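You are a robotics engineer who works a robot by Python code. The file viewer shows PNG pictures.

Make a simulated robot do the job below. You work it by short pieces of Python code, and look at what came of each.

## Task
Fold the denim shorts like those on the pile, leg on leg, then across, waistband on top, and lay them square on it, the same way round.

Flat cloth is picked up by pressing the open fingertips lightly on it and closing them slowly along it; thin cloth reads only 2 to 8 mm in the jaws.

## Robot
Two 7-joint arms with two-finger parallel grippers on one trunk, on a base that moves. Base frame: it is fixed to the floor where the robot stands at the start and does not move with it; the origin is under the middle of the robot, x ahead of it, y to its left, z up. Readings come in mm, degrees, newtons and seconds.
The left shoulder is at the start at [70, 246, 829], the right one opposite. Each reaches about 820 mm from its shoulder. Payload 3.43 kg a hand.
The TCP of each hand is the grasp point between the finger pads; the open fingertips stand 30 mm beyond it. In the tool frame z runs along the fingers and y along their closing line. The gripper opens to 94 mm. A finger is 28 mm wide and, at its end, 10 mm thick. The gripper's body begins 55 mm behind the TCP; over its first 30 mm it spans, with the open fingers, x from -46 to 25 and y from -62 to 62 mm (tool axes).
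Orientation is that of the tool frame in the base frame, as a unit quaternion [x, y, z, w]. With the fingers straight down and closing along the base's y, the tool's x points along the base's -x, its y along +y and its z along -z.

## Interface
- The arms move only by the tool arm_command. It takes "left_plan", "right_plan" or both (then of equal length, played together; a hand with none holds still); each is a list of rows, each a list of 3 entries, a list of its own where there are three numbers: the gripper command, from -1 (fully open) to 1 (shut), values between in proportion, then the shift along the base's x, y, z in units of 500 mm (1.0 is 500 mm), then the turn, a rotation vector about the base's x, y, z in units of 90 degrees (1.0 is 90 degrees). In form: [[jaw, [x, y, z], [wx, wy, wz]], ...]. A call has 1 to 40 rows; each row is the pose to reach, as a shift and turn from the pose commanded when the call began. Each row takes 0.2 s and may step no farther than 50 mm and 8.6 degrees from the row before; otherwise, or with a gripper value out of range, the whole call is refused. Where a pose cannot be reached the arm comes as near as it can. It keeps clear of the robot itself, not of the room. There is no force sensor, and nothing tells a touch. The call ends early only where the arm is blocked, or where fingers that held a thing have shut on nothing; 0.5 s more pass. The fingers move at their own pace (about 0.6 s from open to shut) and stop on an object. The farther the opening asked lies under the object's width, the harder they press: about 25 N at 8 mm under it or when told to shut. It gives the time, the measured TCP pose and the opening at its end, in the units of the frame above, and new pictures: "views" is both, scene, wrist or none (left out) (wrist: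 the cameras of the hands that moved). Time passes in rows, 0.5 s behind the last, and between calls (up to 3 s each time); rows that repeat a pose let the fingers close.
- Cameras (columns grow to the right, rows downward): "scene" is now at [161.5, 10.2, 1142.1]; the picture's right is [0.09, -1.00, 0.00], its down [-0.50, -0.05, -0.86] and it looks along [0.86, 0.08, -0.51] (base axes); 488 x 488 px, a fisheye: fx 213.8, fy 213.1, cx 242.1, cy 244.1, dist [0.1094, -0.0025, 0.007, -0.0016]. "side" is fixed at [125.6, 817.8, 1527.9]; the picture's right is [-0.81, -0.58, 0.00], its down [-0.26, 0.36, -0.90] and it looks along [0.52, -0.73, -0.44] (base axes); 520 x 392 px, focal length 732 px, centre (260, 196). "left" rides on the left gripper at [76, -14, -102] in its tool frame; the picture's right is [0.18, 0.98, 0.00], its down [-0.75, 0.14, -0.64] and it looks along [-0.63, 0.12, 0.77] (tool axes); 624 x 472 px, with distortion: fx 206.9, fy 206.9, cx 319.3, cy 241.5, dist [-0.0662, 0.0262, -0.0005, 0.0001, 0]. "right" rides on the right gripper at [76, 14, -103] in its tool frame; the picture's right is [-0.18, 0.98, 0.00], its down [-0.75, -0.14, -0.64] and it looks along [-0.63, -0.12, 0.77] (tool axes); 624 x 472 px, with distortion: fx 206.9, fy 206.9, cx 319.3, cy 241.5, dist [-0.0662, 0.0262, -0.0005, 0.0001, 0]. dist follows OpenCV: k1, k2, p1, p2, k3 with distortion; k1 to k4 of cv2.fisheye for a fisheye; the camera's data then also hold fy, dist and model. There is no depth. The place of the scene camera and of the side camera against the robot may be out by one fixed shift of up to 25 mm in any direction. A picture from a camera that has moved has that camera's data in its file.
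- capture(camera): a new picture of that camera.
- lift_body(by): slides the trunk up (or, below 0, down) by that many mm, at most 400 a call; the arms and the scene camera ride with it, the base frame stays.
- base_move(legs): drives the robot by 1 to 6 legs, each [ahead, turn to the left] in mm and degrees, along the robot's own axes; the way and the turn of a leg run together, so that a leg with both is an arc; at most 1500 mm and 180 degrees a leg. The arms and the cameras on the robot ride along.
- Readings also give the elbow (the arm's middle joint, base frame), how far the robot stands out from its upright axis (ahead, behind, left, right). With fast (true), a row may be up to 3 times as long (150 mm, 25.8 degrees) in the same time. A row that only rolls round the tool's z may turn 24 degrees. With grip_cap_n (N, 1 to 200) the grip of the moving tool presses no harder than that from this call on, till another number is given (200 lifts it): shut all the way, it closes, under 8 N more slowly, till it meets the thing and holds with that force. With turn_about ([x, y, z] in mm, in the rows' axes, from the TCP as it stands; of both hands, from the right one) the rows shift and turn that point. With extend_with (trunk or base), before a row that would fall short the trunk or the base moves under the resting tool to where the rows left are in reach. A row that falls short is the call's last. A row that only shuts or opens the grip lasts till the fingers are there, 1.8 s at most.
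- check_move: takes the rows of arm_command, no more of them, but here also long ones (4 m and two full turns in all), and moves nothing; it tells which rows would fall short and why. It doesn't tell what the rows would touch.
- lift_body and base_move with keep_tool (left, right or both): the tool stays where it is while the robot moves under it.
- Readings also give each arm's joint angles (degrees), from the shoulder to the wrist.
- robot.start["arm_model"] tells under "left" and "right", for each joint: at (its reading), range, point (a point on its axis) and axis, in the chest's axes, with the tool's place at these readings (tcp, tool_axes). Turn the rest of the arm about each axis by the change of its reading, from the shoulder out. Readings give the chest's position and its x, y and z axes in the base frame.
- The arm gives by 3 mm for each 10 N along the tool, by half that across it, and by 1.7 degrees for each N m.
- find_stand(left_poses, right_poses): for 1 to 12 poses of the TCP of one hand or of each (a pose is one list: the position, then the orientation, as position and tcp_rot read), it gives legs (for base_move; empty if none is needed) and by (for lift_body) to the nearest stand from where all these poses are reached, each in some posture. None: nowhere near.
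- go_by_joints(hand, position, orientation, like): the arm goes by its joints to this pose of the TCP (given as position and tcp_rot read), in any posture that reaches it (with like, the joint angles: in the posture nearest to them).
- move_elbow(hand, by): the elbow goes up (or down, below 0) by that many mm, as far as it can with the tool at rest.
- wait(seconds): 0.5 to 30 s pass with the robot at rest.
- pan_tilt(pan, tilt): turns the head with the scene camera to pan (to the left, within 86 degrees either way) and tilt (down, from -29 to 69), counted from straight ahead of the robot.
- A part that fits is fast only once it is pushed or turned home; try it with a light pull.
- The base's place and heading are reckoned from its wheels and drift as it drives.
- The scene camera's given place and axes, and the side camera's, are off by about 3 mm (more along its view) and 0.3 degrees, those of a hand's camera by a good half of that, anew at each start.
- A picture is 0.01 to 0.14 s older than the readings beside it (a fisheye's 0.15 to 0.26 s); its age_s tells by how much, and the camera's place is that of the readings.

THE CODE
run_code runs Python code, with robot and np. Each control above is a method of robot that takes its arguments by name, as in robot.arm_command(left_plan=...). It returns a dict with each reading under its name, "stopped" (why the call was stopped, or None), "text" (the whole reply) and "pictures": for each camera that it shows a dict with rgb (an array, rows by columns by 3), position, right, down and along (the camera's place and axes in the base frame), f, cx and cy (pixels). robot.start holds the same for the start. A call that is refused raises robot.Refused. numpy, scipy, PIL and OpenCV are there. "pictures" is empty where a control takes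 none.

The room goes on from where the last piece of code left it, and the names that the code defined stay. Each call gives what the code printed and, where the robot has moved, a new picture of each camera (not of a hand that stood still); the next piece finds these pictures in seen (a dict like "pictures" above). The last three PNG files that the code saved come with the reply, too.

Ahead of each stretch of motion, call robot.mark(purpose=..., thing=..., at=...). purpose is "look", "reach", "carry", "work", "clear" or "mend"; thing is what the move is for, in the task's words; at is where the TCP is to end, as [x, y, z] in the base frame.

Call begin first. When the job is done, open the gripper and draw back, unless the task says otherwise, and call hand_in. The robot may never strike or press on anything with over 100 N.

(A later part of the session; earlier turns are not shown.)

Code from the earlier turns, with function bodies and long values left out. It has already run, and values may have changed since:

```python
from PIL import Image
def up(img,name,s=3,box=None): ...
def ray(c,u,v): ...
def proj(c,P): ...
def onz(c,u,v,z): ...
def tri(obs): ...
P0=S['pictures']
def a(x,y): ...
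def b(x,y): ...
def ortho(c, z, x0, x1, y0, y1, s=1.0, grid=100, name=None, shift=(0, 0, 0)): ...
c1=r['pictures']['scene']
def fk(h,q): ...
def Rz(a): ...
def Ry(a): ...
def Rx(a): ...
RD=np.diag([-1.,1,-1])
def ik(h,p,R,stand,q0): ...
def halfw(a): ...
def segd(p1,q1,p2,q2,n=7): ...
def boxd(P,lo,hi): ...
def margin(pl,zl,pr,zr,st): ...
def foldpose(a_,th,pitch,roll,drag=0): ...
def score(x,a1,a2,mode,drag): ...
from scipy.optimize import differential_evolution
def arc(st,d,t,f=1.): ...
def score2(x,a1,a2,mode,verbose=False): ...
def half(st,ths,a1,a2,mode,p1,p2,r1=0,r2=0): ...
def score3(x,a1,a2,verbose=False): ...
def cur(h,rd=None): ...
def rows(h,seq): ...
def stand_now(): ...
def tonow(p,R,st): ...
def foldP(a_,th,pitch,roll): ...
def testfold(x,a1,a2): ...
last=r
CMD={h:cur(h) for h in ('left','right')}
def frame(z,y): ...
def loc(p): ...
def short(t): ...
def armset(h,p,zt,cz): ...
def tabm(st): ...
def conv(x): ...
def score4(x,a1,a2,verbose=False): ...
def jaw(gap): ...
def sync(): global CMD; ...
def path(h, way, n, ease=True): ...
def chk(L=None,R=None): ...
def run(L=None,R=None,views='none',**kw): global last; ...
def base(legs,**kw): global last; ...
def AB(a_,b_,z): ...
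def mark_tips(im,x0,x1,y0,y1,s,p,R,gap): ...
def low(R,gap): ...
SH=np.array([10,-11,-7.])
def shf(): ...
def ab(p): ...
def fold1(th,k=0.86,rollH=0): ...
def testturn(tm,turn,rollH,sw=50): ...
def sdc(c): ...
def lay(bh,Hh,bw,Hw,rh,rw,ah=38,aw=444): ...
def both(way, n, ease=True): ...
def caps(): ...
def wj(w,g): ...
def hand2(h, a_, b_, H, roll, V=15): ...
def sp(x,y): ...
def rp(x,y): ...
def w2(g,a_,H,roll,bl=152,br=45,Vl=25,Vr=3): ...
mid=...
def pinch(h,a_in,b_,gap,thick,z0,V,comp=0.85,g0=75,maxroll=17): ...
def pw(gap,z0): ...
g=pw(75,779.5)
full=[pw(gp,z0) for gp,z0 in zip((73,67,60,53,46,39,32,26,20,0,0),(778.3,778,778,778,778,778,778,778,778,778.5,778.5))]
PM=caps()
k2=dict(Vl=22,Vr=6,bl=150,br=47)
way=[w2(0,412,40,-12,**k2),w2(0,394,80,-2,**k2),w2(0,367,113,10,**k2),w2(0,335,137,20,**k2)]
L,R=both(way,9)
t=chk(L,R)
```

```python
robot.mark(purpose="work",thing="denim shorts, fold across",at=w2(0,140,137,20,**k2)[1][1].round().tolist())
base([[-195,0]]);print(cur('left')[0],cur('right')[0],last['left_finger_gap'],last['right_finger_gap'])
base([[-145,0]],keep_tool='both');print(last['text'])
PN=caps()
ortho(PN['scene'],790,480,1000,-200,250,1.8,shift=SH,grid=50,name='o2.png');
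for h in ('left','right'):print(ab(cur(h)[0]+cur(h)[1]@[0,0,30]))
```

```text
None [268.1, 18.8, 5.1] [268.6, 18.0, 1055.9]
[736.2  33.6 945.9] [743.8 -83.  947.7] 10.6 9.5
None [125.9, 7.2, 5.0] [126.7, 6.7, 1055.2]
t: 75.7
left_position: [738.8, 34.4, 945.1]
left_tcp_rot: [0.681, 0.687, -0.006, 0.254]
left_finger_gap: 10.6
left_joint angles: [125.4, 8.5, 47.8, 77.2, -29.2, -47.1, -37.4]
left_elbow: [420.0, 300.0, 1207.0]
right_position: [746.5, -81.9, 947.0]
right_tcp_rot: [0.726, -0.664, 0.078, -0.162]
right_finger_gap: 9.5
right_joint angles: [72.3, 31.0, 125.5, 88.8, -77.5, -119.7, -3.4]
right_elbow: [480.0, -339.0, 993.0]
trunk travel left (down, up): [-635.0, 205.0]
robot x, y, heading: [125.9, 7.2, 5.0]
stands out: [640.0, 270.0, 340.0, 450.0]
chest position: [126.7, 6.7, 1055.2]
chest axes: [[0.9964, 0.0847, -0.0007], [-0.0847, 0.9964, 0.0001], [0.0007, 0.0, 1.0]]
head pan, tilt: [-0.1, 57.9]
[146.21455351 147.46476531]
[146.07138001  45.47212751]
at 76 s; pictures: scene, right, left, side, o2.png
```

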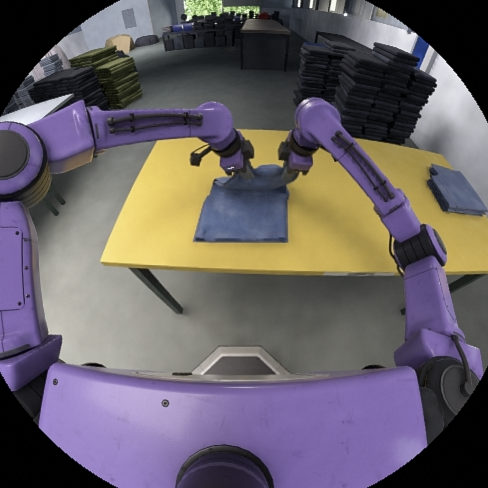

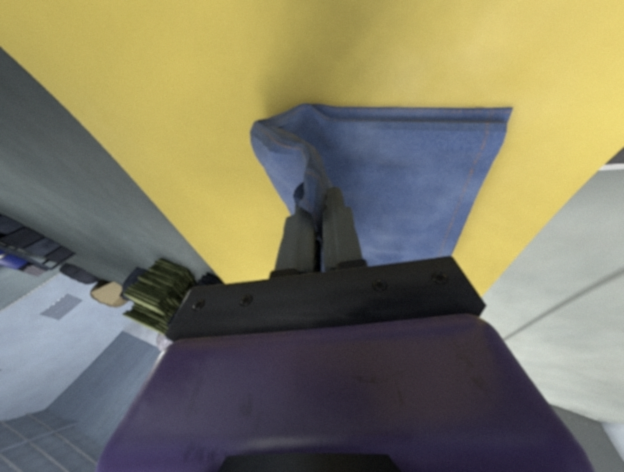

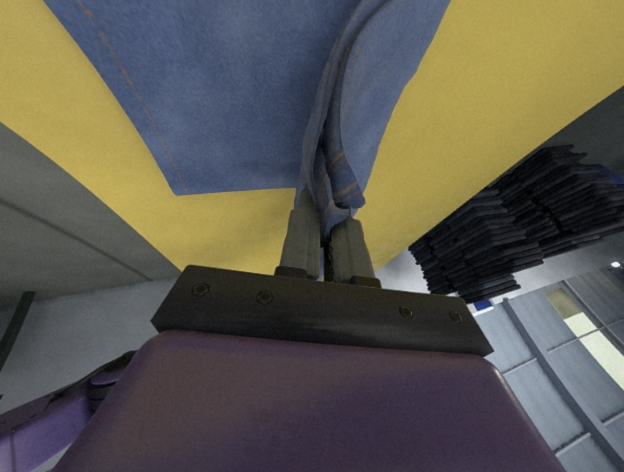

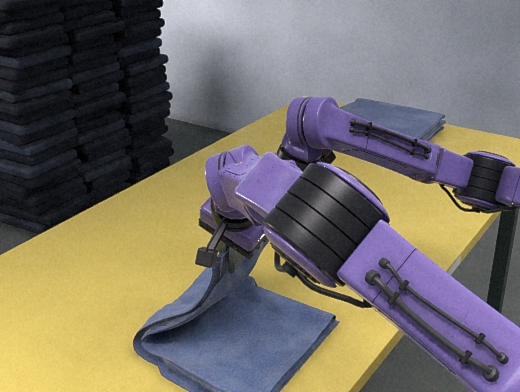

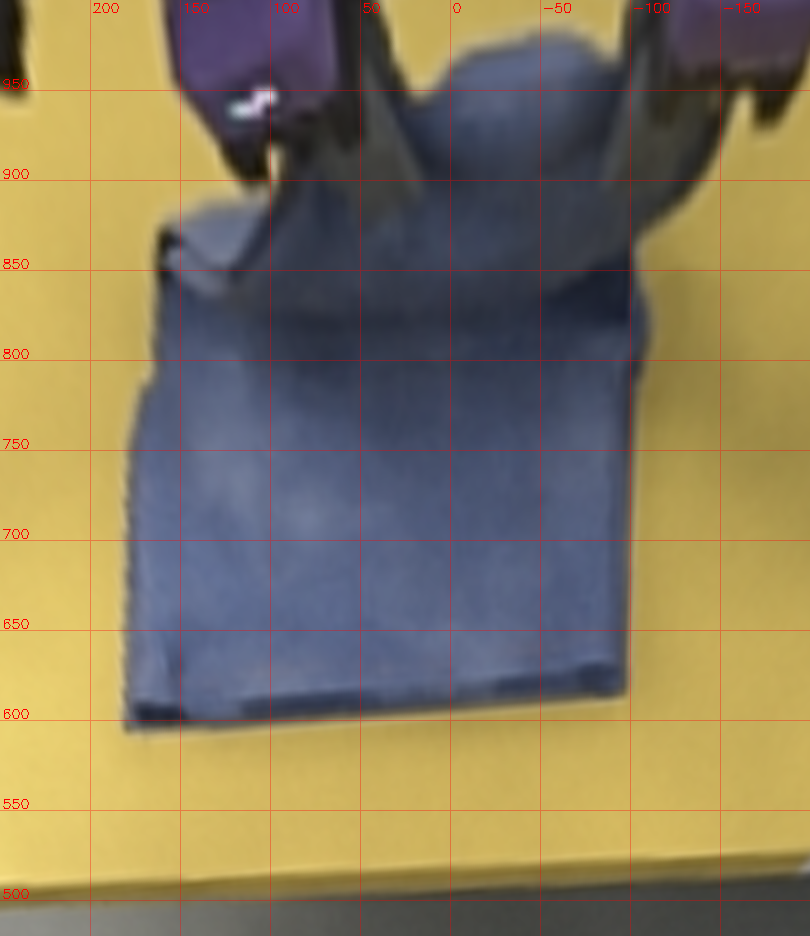

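```python
way=[w2(0,112,120,32,**k2),w2(0,78,95,44,**k2),w2(0,52,68,52,**k2)]
L,R=both(way,8)
robot.mark(purpose="work",thing="denim shorts, fold across",at=R[-1][1].round().tolist())
t=chk(L,R);print(t)
if t.startswith('every'):run(L,R)
PO=caps()
o1=ortho(PO['right'],795,500,950,-200,250,1.7,grid=50);o2=ortho(PO['left'],795,500,950,-200,250,1.7,grid=50)
Image.fromarray(np.hstack([o1,o2])).save('o1.png')
ortho(PO['side'],795,500,950,-200,250,1.7,shift=SH,grid=50,name='o2.png');
```

```text
every row is in reach
left cmd [632.2  29.  868.1] meas-cmd [-0.5 -0.6  0.4] rot err 0.3 gap 10.3
right cmd [639.2 -88.2 869.4] meas-cmd [-0.4 -0.2  0. ] rot err 0.2 gap 9.1
at 79 s; pictures: scene, right, left, side, o1.png, o2.png
```

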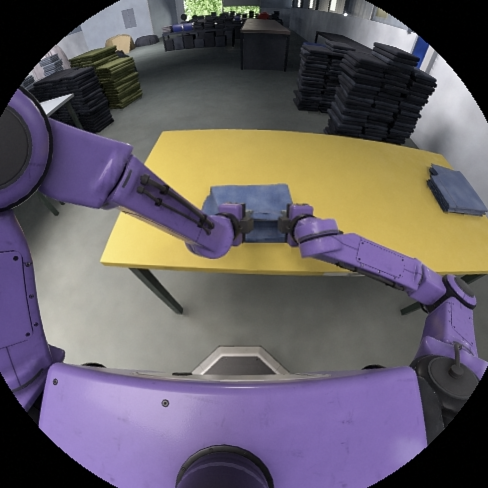

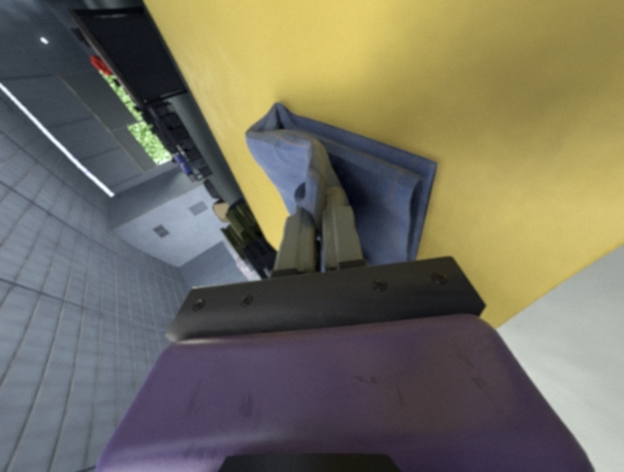

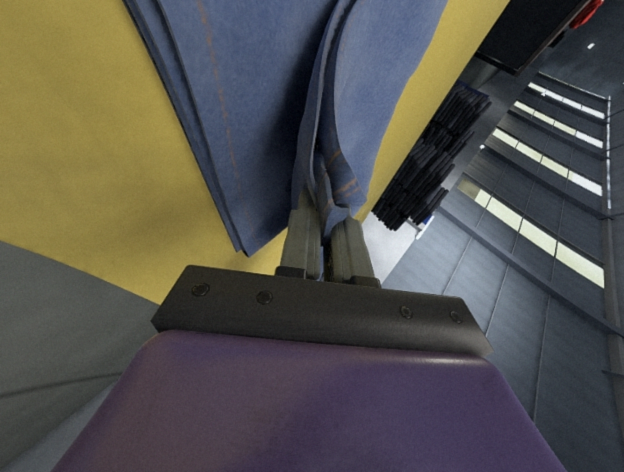

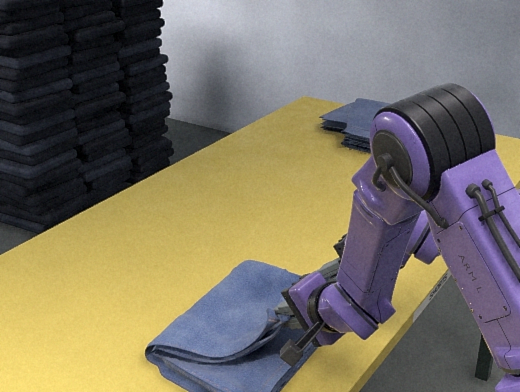

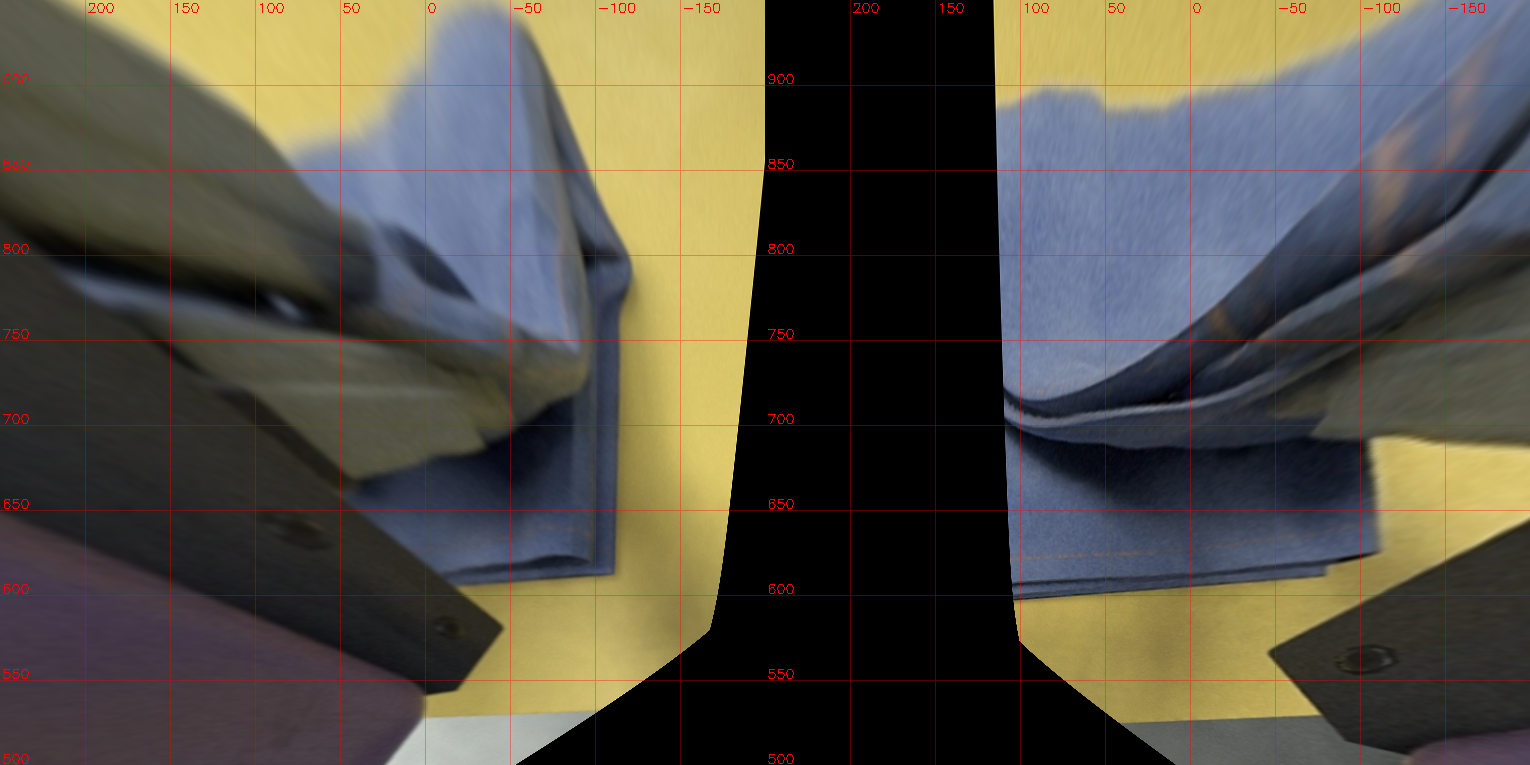

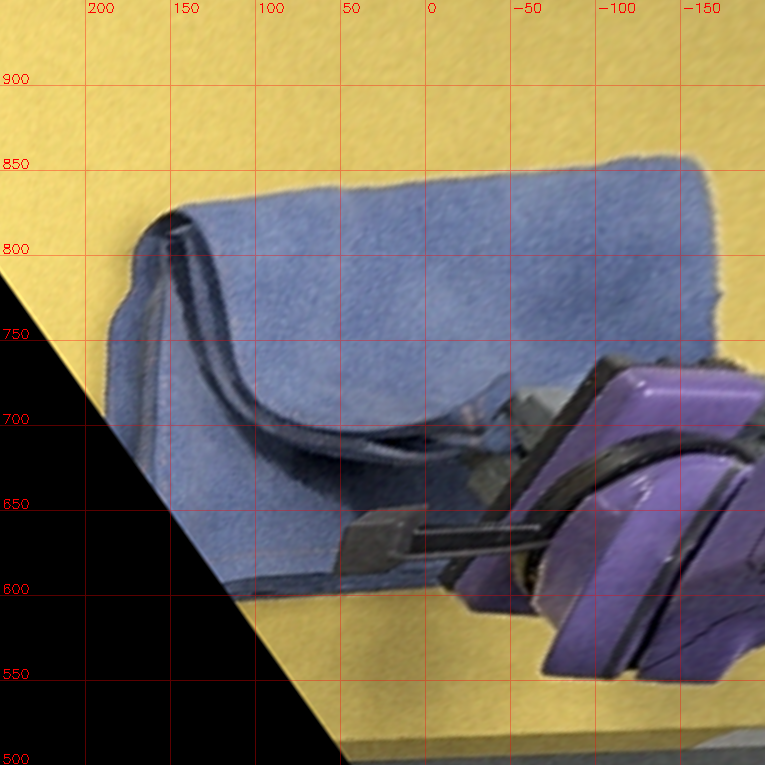

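```python
A1=[w2(0,a_,H,52,**k2) for a_,H in ((47,63),(41,56),(37,51))]
A2=[w2(44,37,51,52,**k2)]*2+[w2(44+12*f,37-95*f,51-12*f+46*f**3,52-28*f,**k2) for f in (.08,.24,.44,.64,.84,1)]
L,R=map(list,zip(*(A1+A2)))
t=chk(L,R);print(t)
if t.startswith('every'):
    robot.mark(purpose="work",thing="denim shorts, fold across",at=R[2][1].round().tolist())
    run(L[:3],R[:3])
    robot.mark(purpose="clear",thing="denim shorts",at=R[-1][1].round().tolist())
    run(L[3:],R[3:])
PP=caps()
o1=ortho(PP['scene'],805,500,950,-200,250,1.7,grid=50,shift=SH);o2=ortho(PP['side'],805,500,950,-200,250,1.7,shift=SH,grid=50)
Image.fromarray(np.hstack([o1,o2])).save('o1.png')
up(PP['side']['rgb'],'side.png',6,(120,230,370,392))
```

```text
every row is in reach
left cmd [617.2  27.9 851.1] meas-cmd [-0.2 -0.3 -0. ] rot err 0.4 gap 10.3
right cmd [624.2 -89.3 852.4] meas-cmd [-0.1  0.3  0.3] rot err 0.2 gap 9.1
left cmd [533.1  21.7 893.4] meas-cmd [-1.1  0.2  0.7] rot err 0.4 gap 54.3
right cmd [540.8 -95.4 895.3] meas-cmd [-1.1 -0.6  0.6] rot err 0.2 gap 54.3
at 82 s; pictures: scene, right, left, side, o1.png, side.png
```

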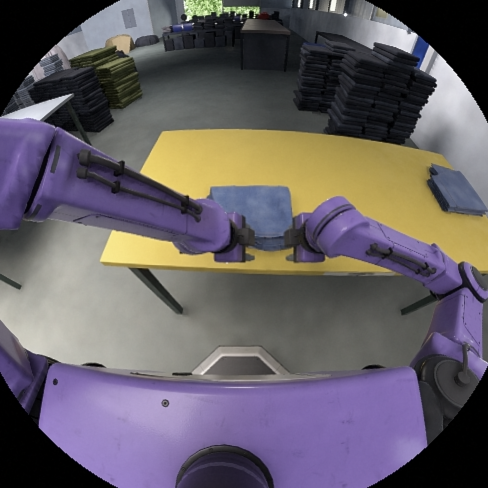

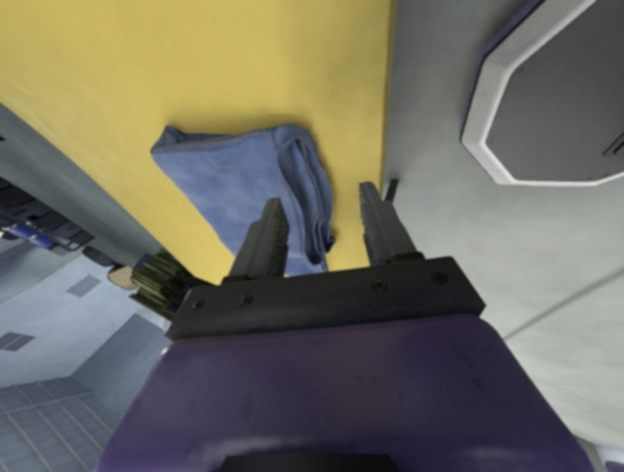

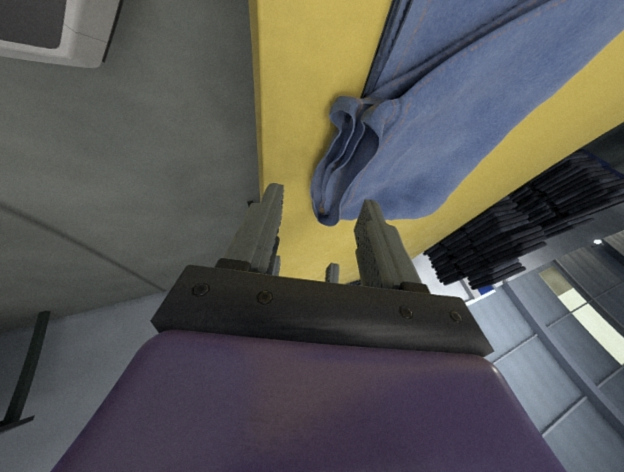

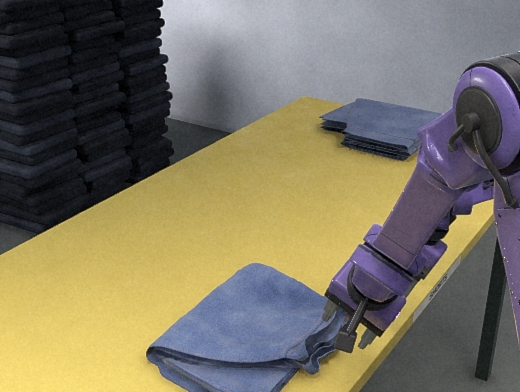

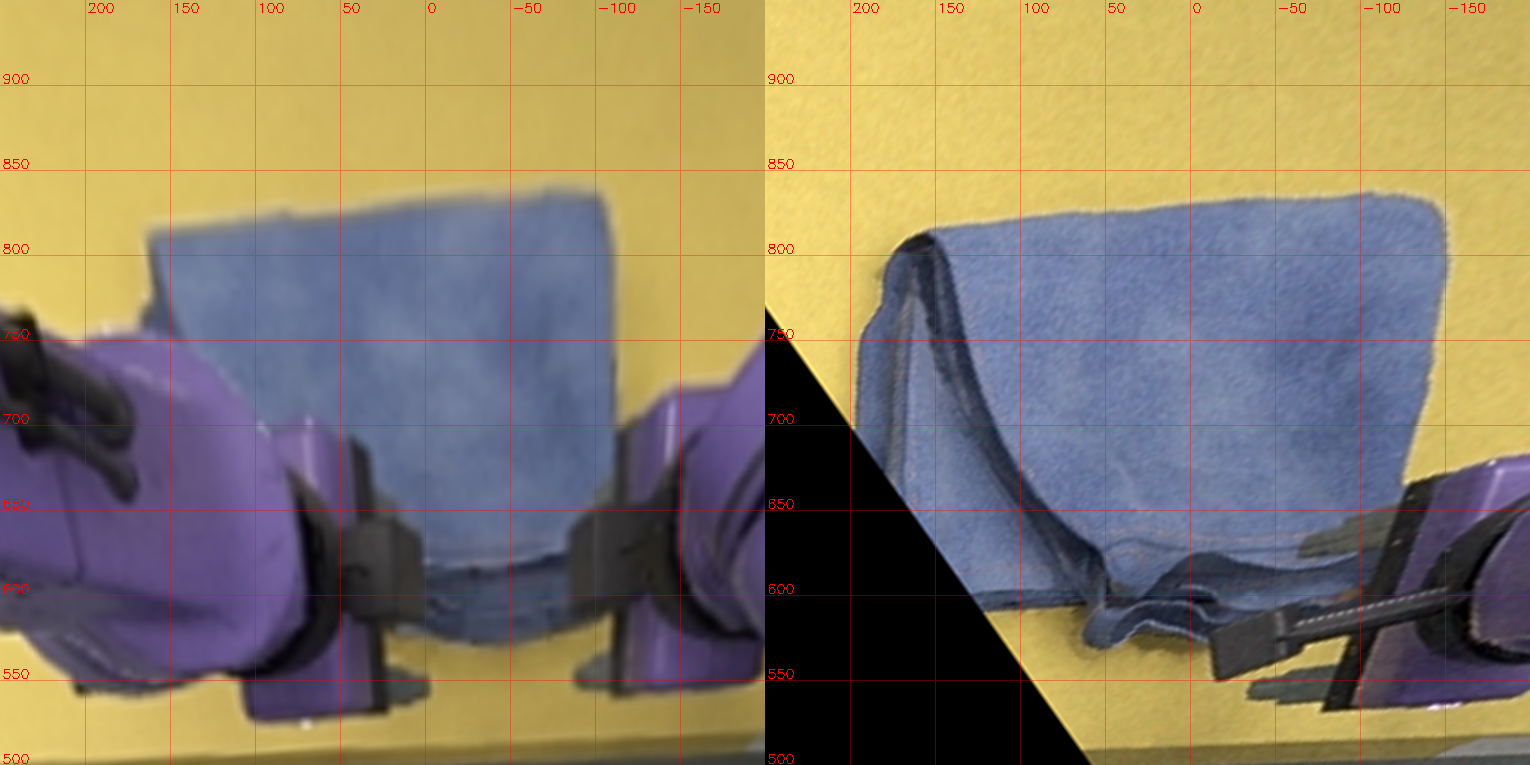

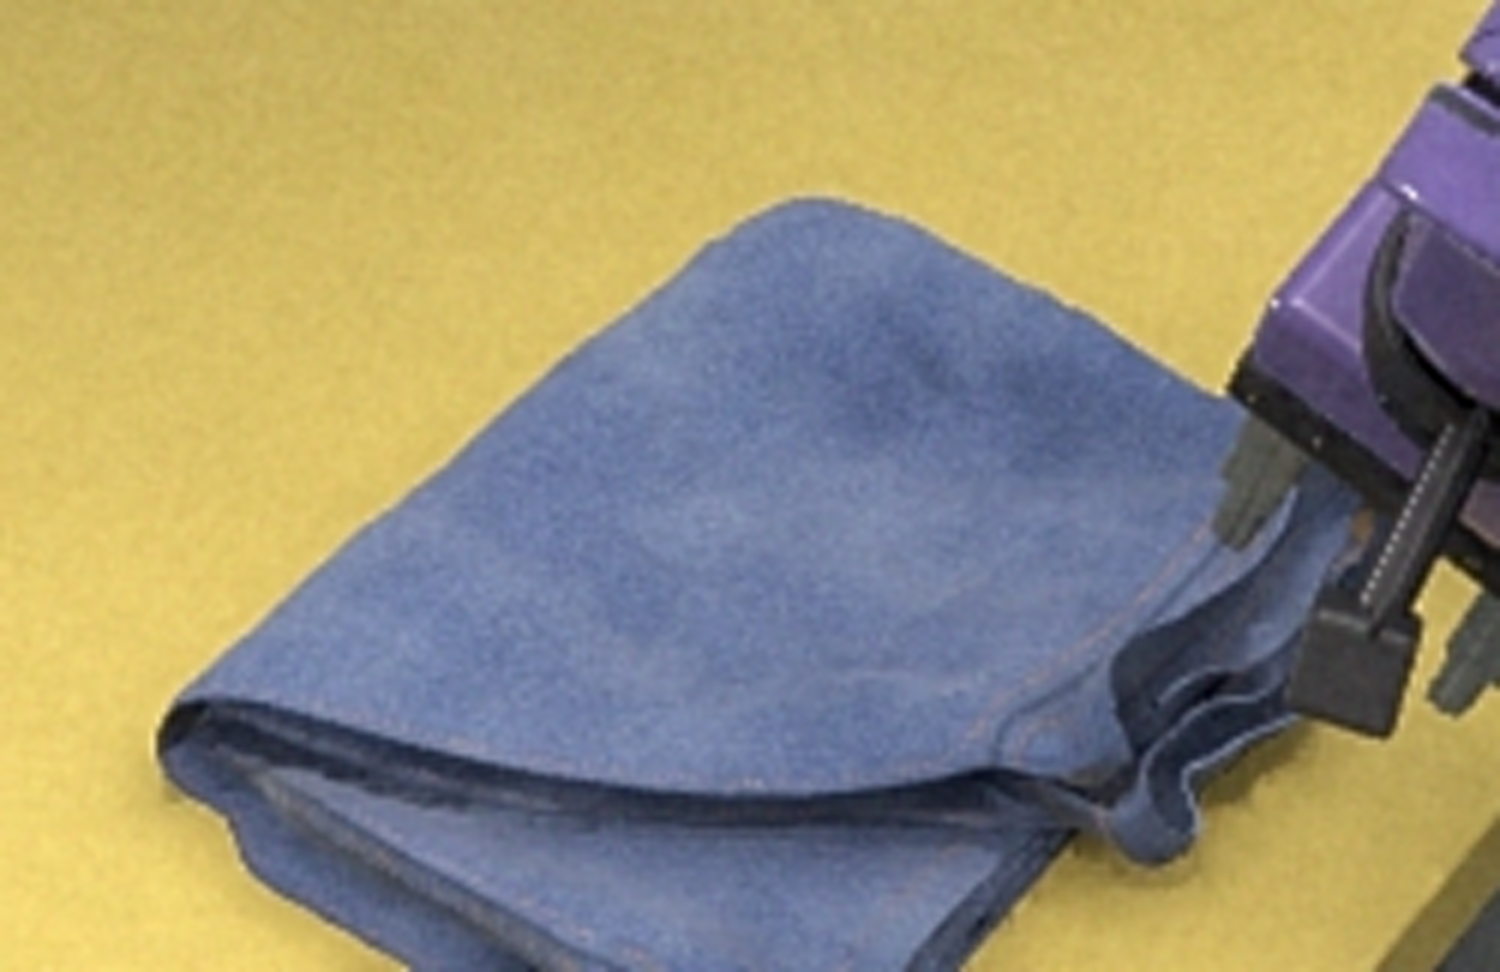

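```python
up(PP['left']['rgb'],'l.png',5,(270,20,520,250));up(PP['right']['rgb'],'r.png',6,(130,105,370,290))
Sd=sdc(PP['side'])
def sq(x,y):return (Sd,120+(x+.5)/6-.5,230+(y+.5)/6-.5)
print('lower band outer',tri([sq(1165,862),(PP['left'],338,98),(PP['right'],333,240)]))
print('top bump',tri([sq(1112,660),(PP['left'],376,137)]))
print('fold corner cf',tri([sq(812,198),(PP['right'],151,152)]))
```

```text
lower band outer (array([582.4,  41.8, 785.7]), [2.6, 3.0, 1.2])
top bump (array([595.2,  44.1, 841.4]), [4.1, 4.1])
fold corner cf (array([ 795.1, -104.4,  833.9]), [2.4, 2.4])
at 82 s; pictures: l.png, r.png
```

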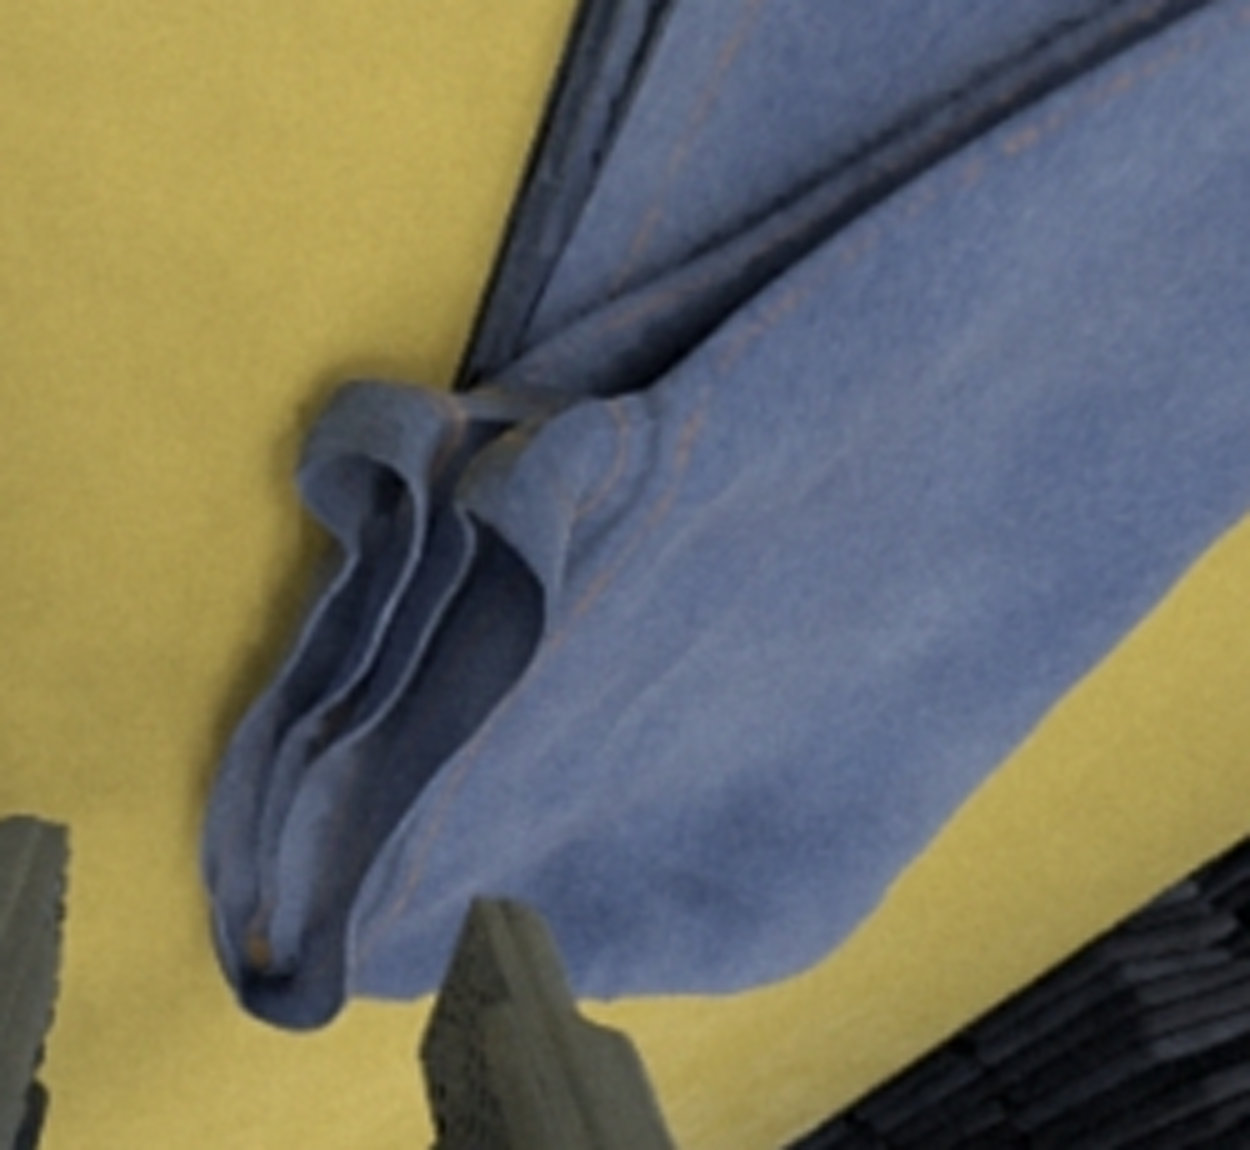

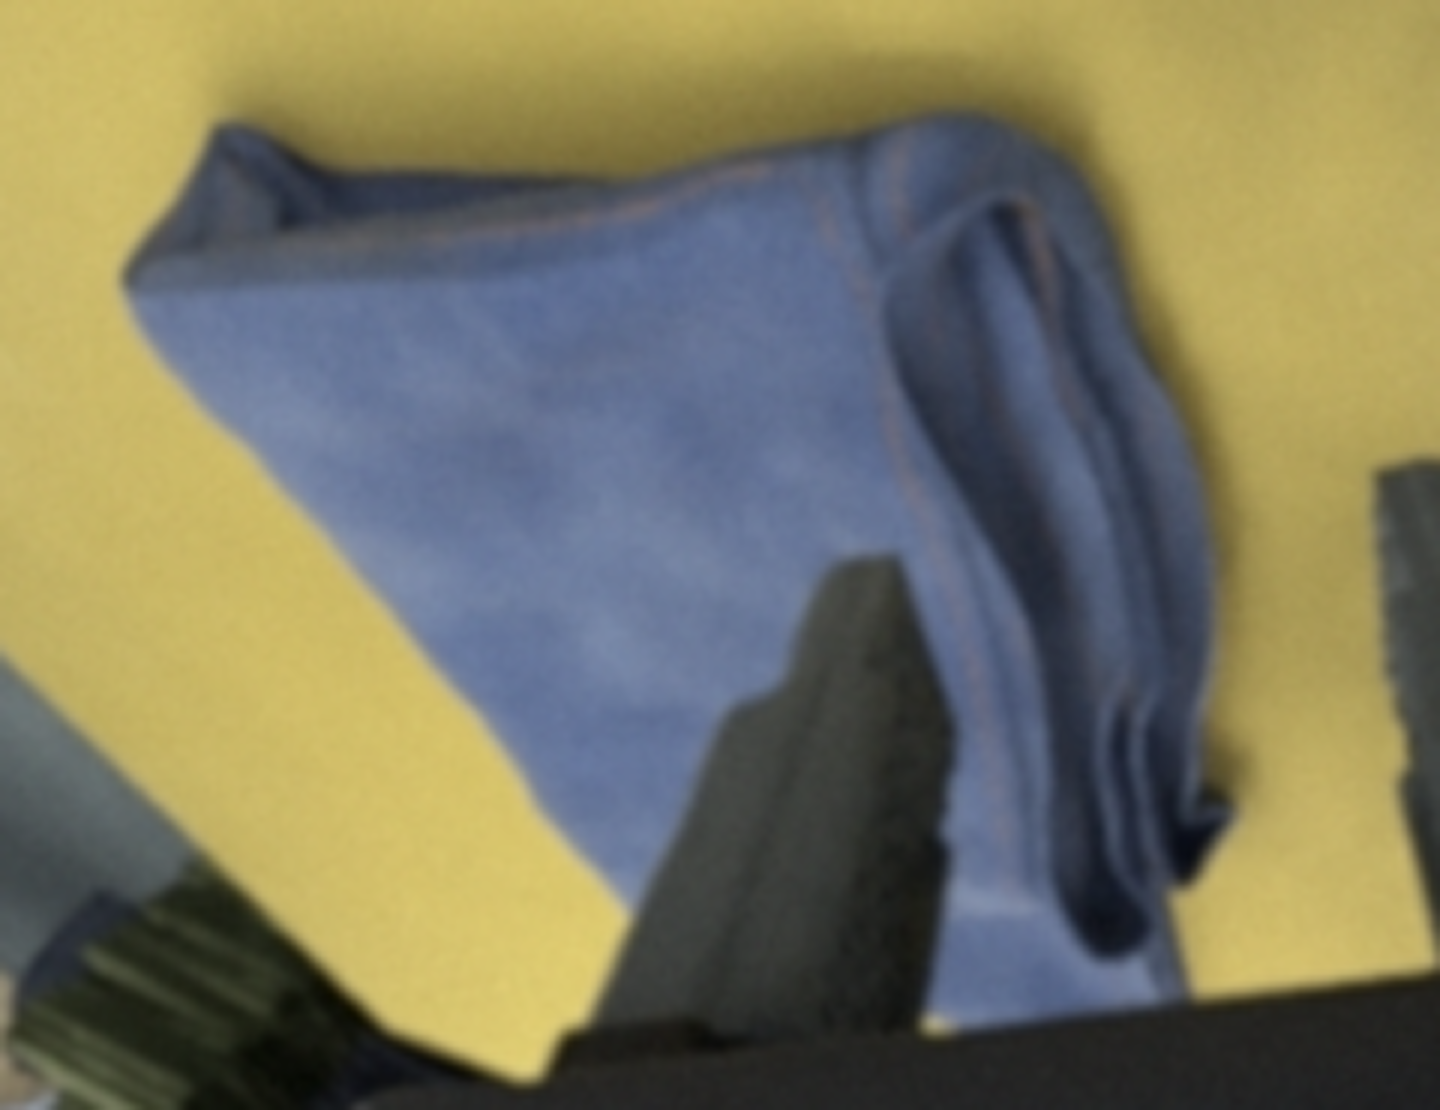

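```python
up(PP['side']['rgb'],'side.png',6,(400,190,520,392))
legside=onz(Sd,482,378,0);print('leg foot side cam',legside, 'scene',onz(sdc(PP['scene']),403,314,0),onz(sdc(c1),408,272,0),onz(sdc(P0['scene']),436,385,0))
LEG=np.array([590,-1035.])
def layz(roll,pitch):return Rz(-88.5)@Ry(roll)@Rx(pitch)@np.array([0,0,-1.])
print(layz(45,20))
LP=[(-815,190,28),(-870,150,38),(-930,95,43),(-975,45,43),(-1060,70,15)]
def score5(x,verbose=False):
    bx,by,hd,cz,pl,pr=x;st=(bx,by,hd,cz);m=[]
    for y,H,ro in LP:
        zl=layz(ro,pl);zr=layz(ro,pr)
        m.append(margin(np.array([1033,y,832+H])-30*zl,zl,np.array([883,y,832+H])-30*zr,zr,st))
    m+=[2*(tabm(st)-35),2*(np.hypot(bx-LEG[0],by-LEG[1])-320)]
    if verbose:print(np.round(m))
    return min(m)-0.3*(abs(pl)+abs(pr))
for seed in (1,2):
    s=differential_evolution(lambda x:-score5(x),[(200,520),(-1100,-550),(-75,0),(1000,1250),(-10,30),(-10,30)],maxiter=60,popsize=7,seed=seed,polish=False,tol=1e-4)
    print(round(-s.fun),s.x.round().tolist());score5(s.x,True)
```

```text
leg foot side cam [  617.47635163 -1068.56228919     0.        ] scene [  612.15442992 -1077.36979934     0.        ] [  612.31134003 -1071.32875076     0.        ] [  608.43631007 -1073.0760715      0.        ]
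[ 0.32450933  0.67318837 -0.66446302]
30 [423.0, -737.0, -48.0, 1058.0, 13.0, 30.0]
[43. 43. 43. 43. 43. 43. 43.]
30 [423.0, -737.0, -48.0, 1067.0, 13.0, 30.0]
[42. 43. 43. 43. 43. 43. 43.]
at 82 s; pictures: side.png
```

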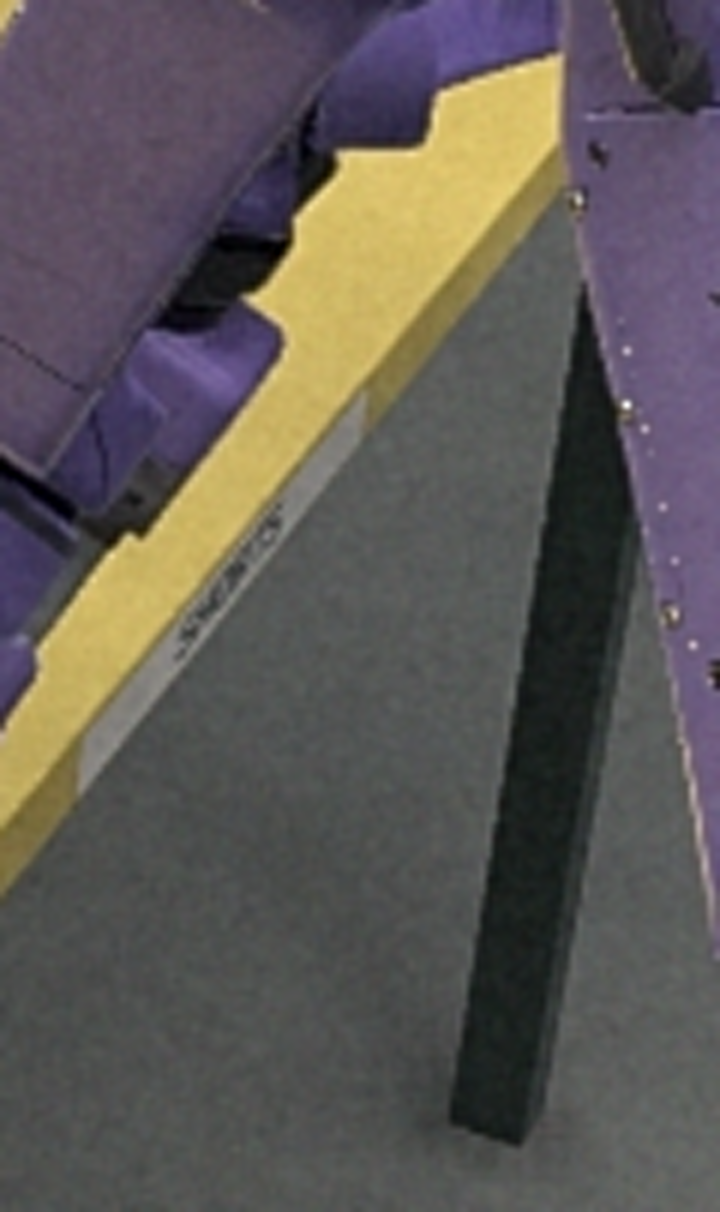

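```python
k3=dict(Vl=-12,Vr=25,bl=225,br=75)
N=stand_now();S1=arc(N,168,0)
hov=w2(72,190,100,-10,**k3)
hv=[(w[0],)+tonow(*w[1:],S1) for w in hov]
# also test the grasp, the lift and the lay
def layp(g,x,y,H,roll,h,yaw=-88.5):
    V=k3['Vl'] if h=='left' else k3['Vr']
    Rm=Rz(yaw)@Ry(-roll)@(Rx(-V)@Rz(-90) if h=='left' else Rx(V)@Rz(90))@RD
    return (jaw(g),np.array([x,y,832+H])-Rm@[0,0,30],Rm)
def lp(g,y,H,roll,xm=958,yaw=-88.5):
    d=np.array([-np.sin(np.radians(yaw)),np.cos(np.radians(yaw))])*75
    return layp(g,xm+d[0],y+d[1],H,roll,'left',yaw),layp(g,xm-d[0],y-d[1],H,roll,'right',yaw)
SP=(425,-755,-47,N[3])
seq=[(hov,S1),(w2(72,190,7,-10,**k3),S1),(w2(0,168,7,-24,**k3),S1),(w2(0,120,150,-25,**k3),S1),(w2(0,80,270,-20,**k3),S1),(lp(0,-800,225,-25),SP),(lp(0,-820,185,-30),SP),(lp(0,-870,150,-38),SP),(lp(0,-930,95,-43),SP),(lp(0,-975,45,-43),SP),(lp(50,-1060,70,-15),SP),(lp(50,-1060,200,-5),SP)]
L=[(w[0][0],)+tonow(*w[0][1:],st) for w,st in seq];R=[(w[1][0],)+tonow(*w[1][1:],st) for w,st in seq]
t=chk(L,R);print(t)
if t.startswith('every'):
    robot.mark(purpose="reach",thing="denim shorts, cross fold",at=hov[1][1].round().tolist())
    m=[(jaw(62),0.6*CMD[h][0]+0.4*w[1]+[0,0,18],mid(CMD[h][1],w[2],.4)) for h,w in zip(('left','right'),hv)]
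    L,R=both([m,hv],9);t=chk(L,R);print(t)
    if t.startswith('every'):
        run(L,R);base([[168,0]])
```

```text
every row is in reach
every row is in reach
left cmd [625.2  83.8 911.9] meas-cmd [-0.5 -0.7  0.5] rot err 0.2 gap 70.3
right cmd [636.3 -72.2 909.8] meas-cmd [-0.2 -0.2  0.6] rot err 0.2 gap 70.3
None [287.2, 21.5, 4.8] [288.5, 21.2, 1055.6]
at 88 s; pictures: scene, right, left, side
```

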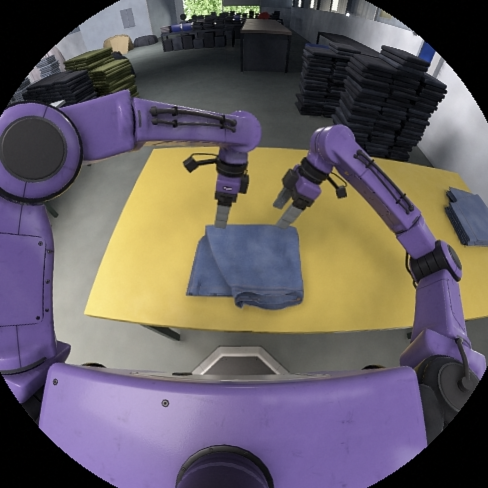

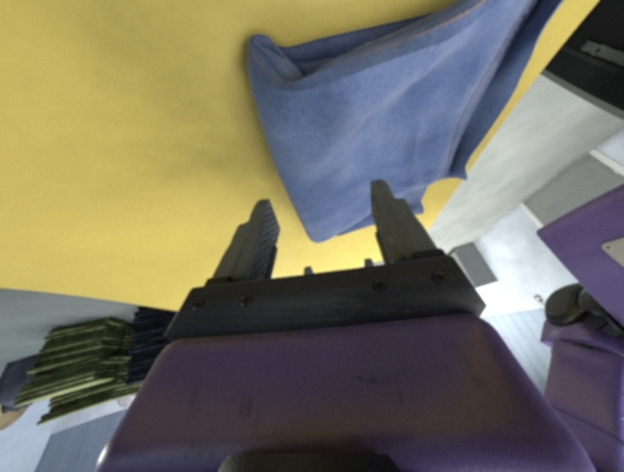

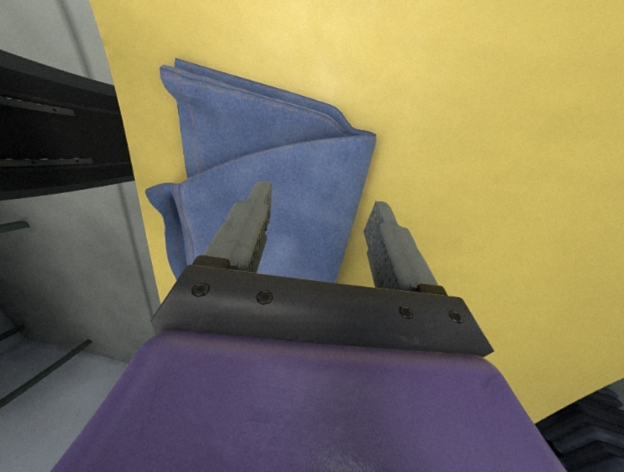

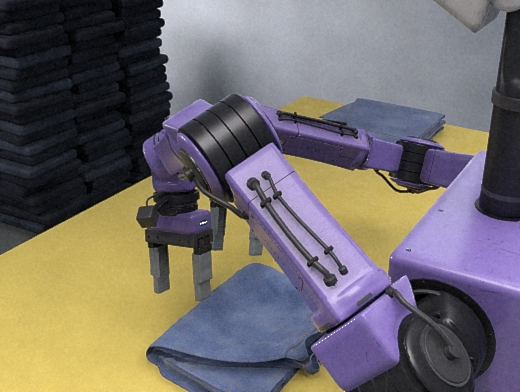

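```python
print(last['robot x, y, heading'], cur('left')[0], cur('right')[0])
PQ=caps()
g=w2(72,190,7,-10,**k3)
ims=[]
for h in ('left','right'):
    im=ortho(PQ[h],797,530,890,-160,220,2.1,grid=50)
    for w in g:mark_tips(im,530,890,-160,220,2.1,w[1],w[2],71)
    ims.append(im)
Image.fromarray(np.hstack(ims)).save('o1.png')
im=ortho(PQ['scene'],800,520,890,-180,230,2.6,shift=SH,grid=50)
for w in g:mark_tips(im,520,890,-180,230,2.6,w[1],w[2],71)
Image.fromarray(im).save('o2.png')
```

```text
[287.2, 21.5, 4.8] [787.2  98.1 912.7] [798.3 -57.9 910.8]
at 88 s; pictures: o1.png, o2.png
```

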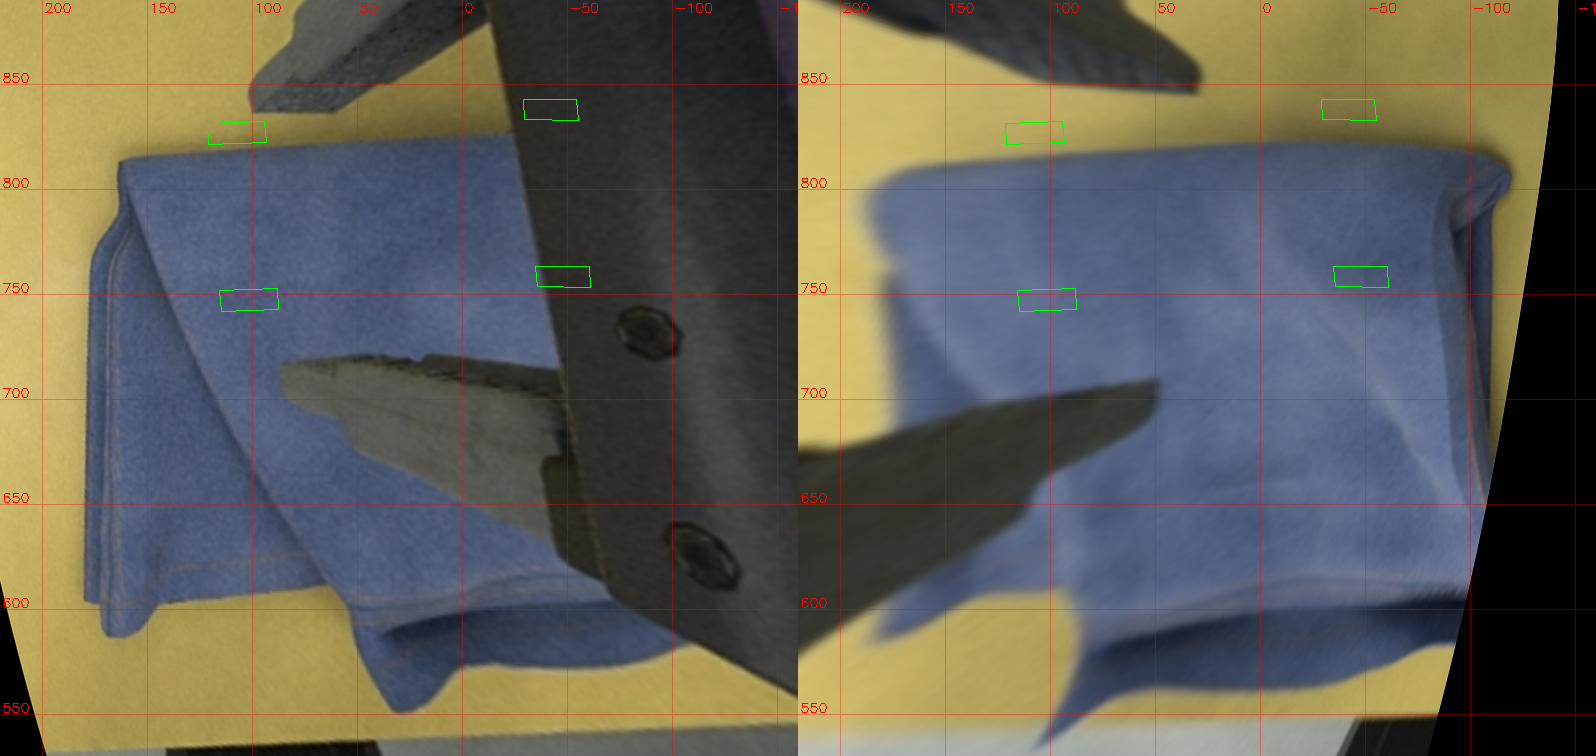

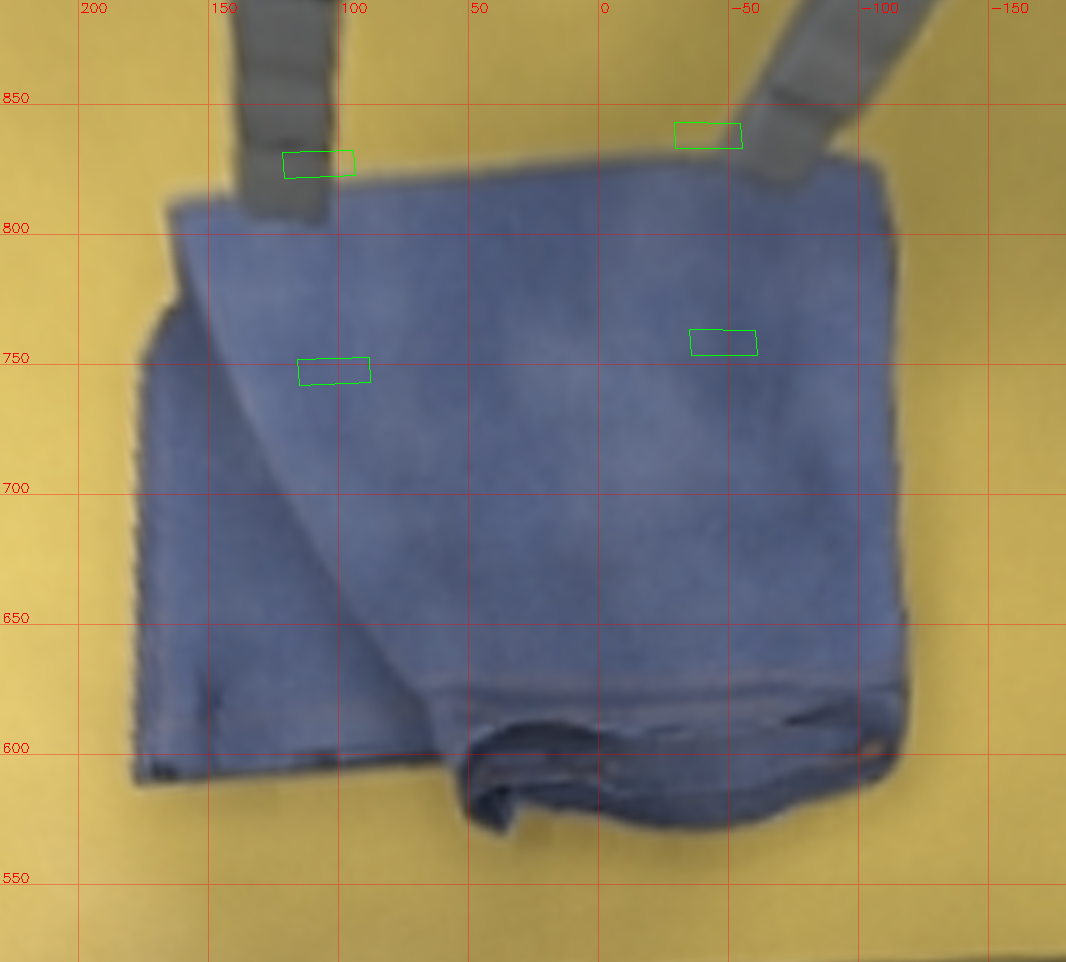

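```python
def pw3(gap,z0,th=13.5):return pinch('left',154.5,225,gap,th,z0,k3['Vl'],g0=76,maxroll=24),pinch('right',152,75,gap,th,z0,k3['Vr'],g0=76,maxroll=24)
g=pw3(76,779.5)
robot.mark(purpose="reach",thing="denim shorts, cross fold",at=g[1][1].round().tolist())
up_=tuple((w[0],w[1]+[0,0,55],w[2]) for w in g)
L,R=both([up_,g],9)
full=[pw3(gp,779) for gp in (68,61,54,47,40,33,26,0,0)]
t=chk(L+[w[0] for w in full],R+[w[1] for w in full]);print(t)
if t.startswith('every'):run(L,R)
```

```text
every row is in reach
left cmd [794.6  98.6 818.3] meas-cmd [ 1.2 -0.1  1.1] rot err 0.2 gap 76.0
right cmd [803.2 -57.6 818.8] meas-cmd [ 0.7 -0.3  1.1] rot err 0.3 gap 76.4
at 90 s; pictures: scene, right, left, side
```

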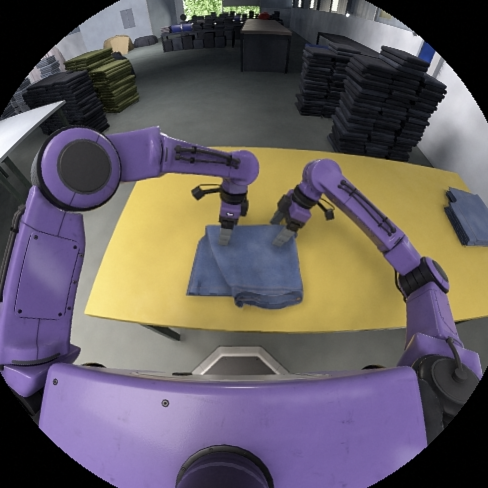

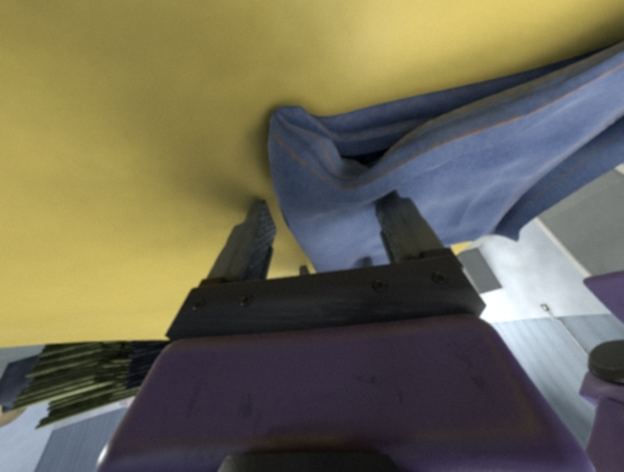

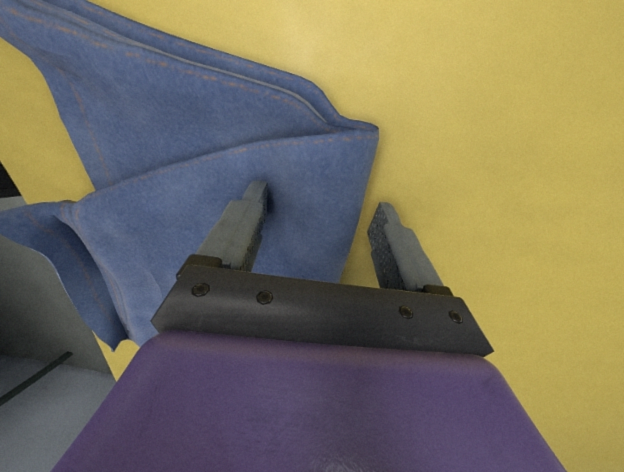

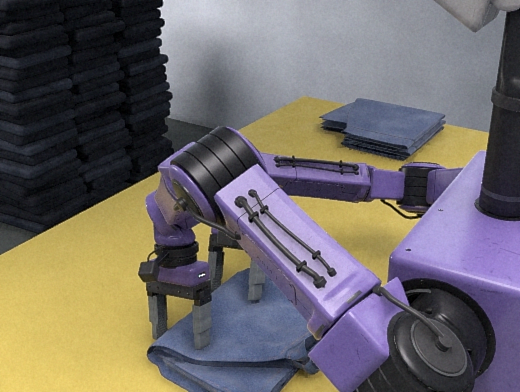

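```python
full=[pw3(gp,z0) for gp,z0 in zip((73,67,60,53,46,39,32,26,0,0),(778.6,778.4,778.4,778.4,778.4,778.4,778.4,778.6,779,779))]
L,R=map(list,zip(*full))
robot.mark(purpose="work",thing="denim shorts, pinch the cross fold",at=R[-1][1].round().tolist())
run(L,R)
PR=caps()
up(PR['left']['rgb'],'l.png',4,(140,60,460,290));up(PR['right']['rgb'],'r.png',4,(200,60,520,290))
for h in ('left','right'):
    tp=cur(h)[0]+cur(h)[1]@[0,0,30];print(tp,ab(tp))
```

```text
left cmd [775.6  97.2 814.3] meas-cmd [ 1.1 -0.9  3.2] rot err 0.2 gap 16.3
right cmd [783.7 -59.1 814.8] meas-cmd [1.2 0.7 5.4] rot err 0.4 gap 17.9
[764.31198507 101.55204891 790.68669979] [167.15972621 223.91088972]
[772.98959133 -46.40412355 795.41611182] [164.97798523  75.7165247 ]
at 94 s; pictures: scene, right, left, side, l.png, r.png
```

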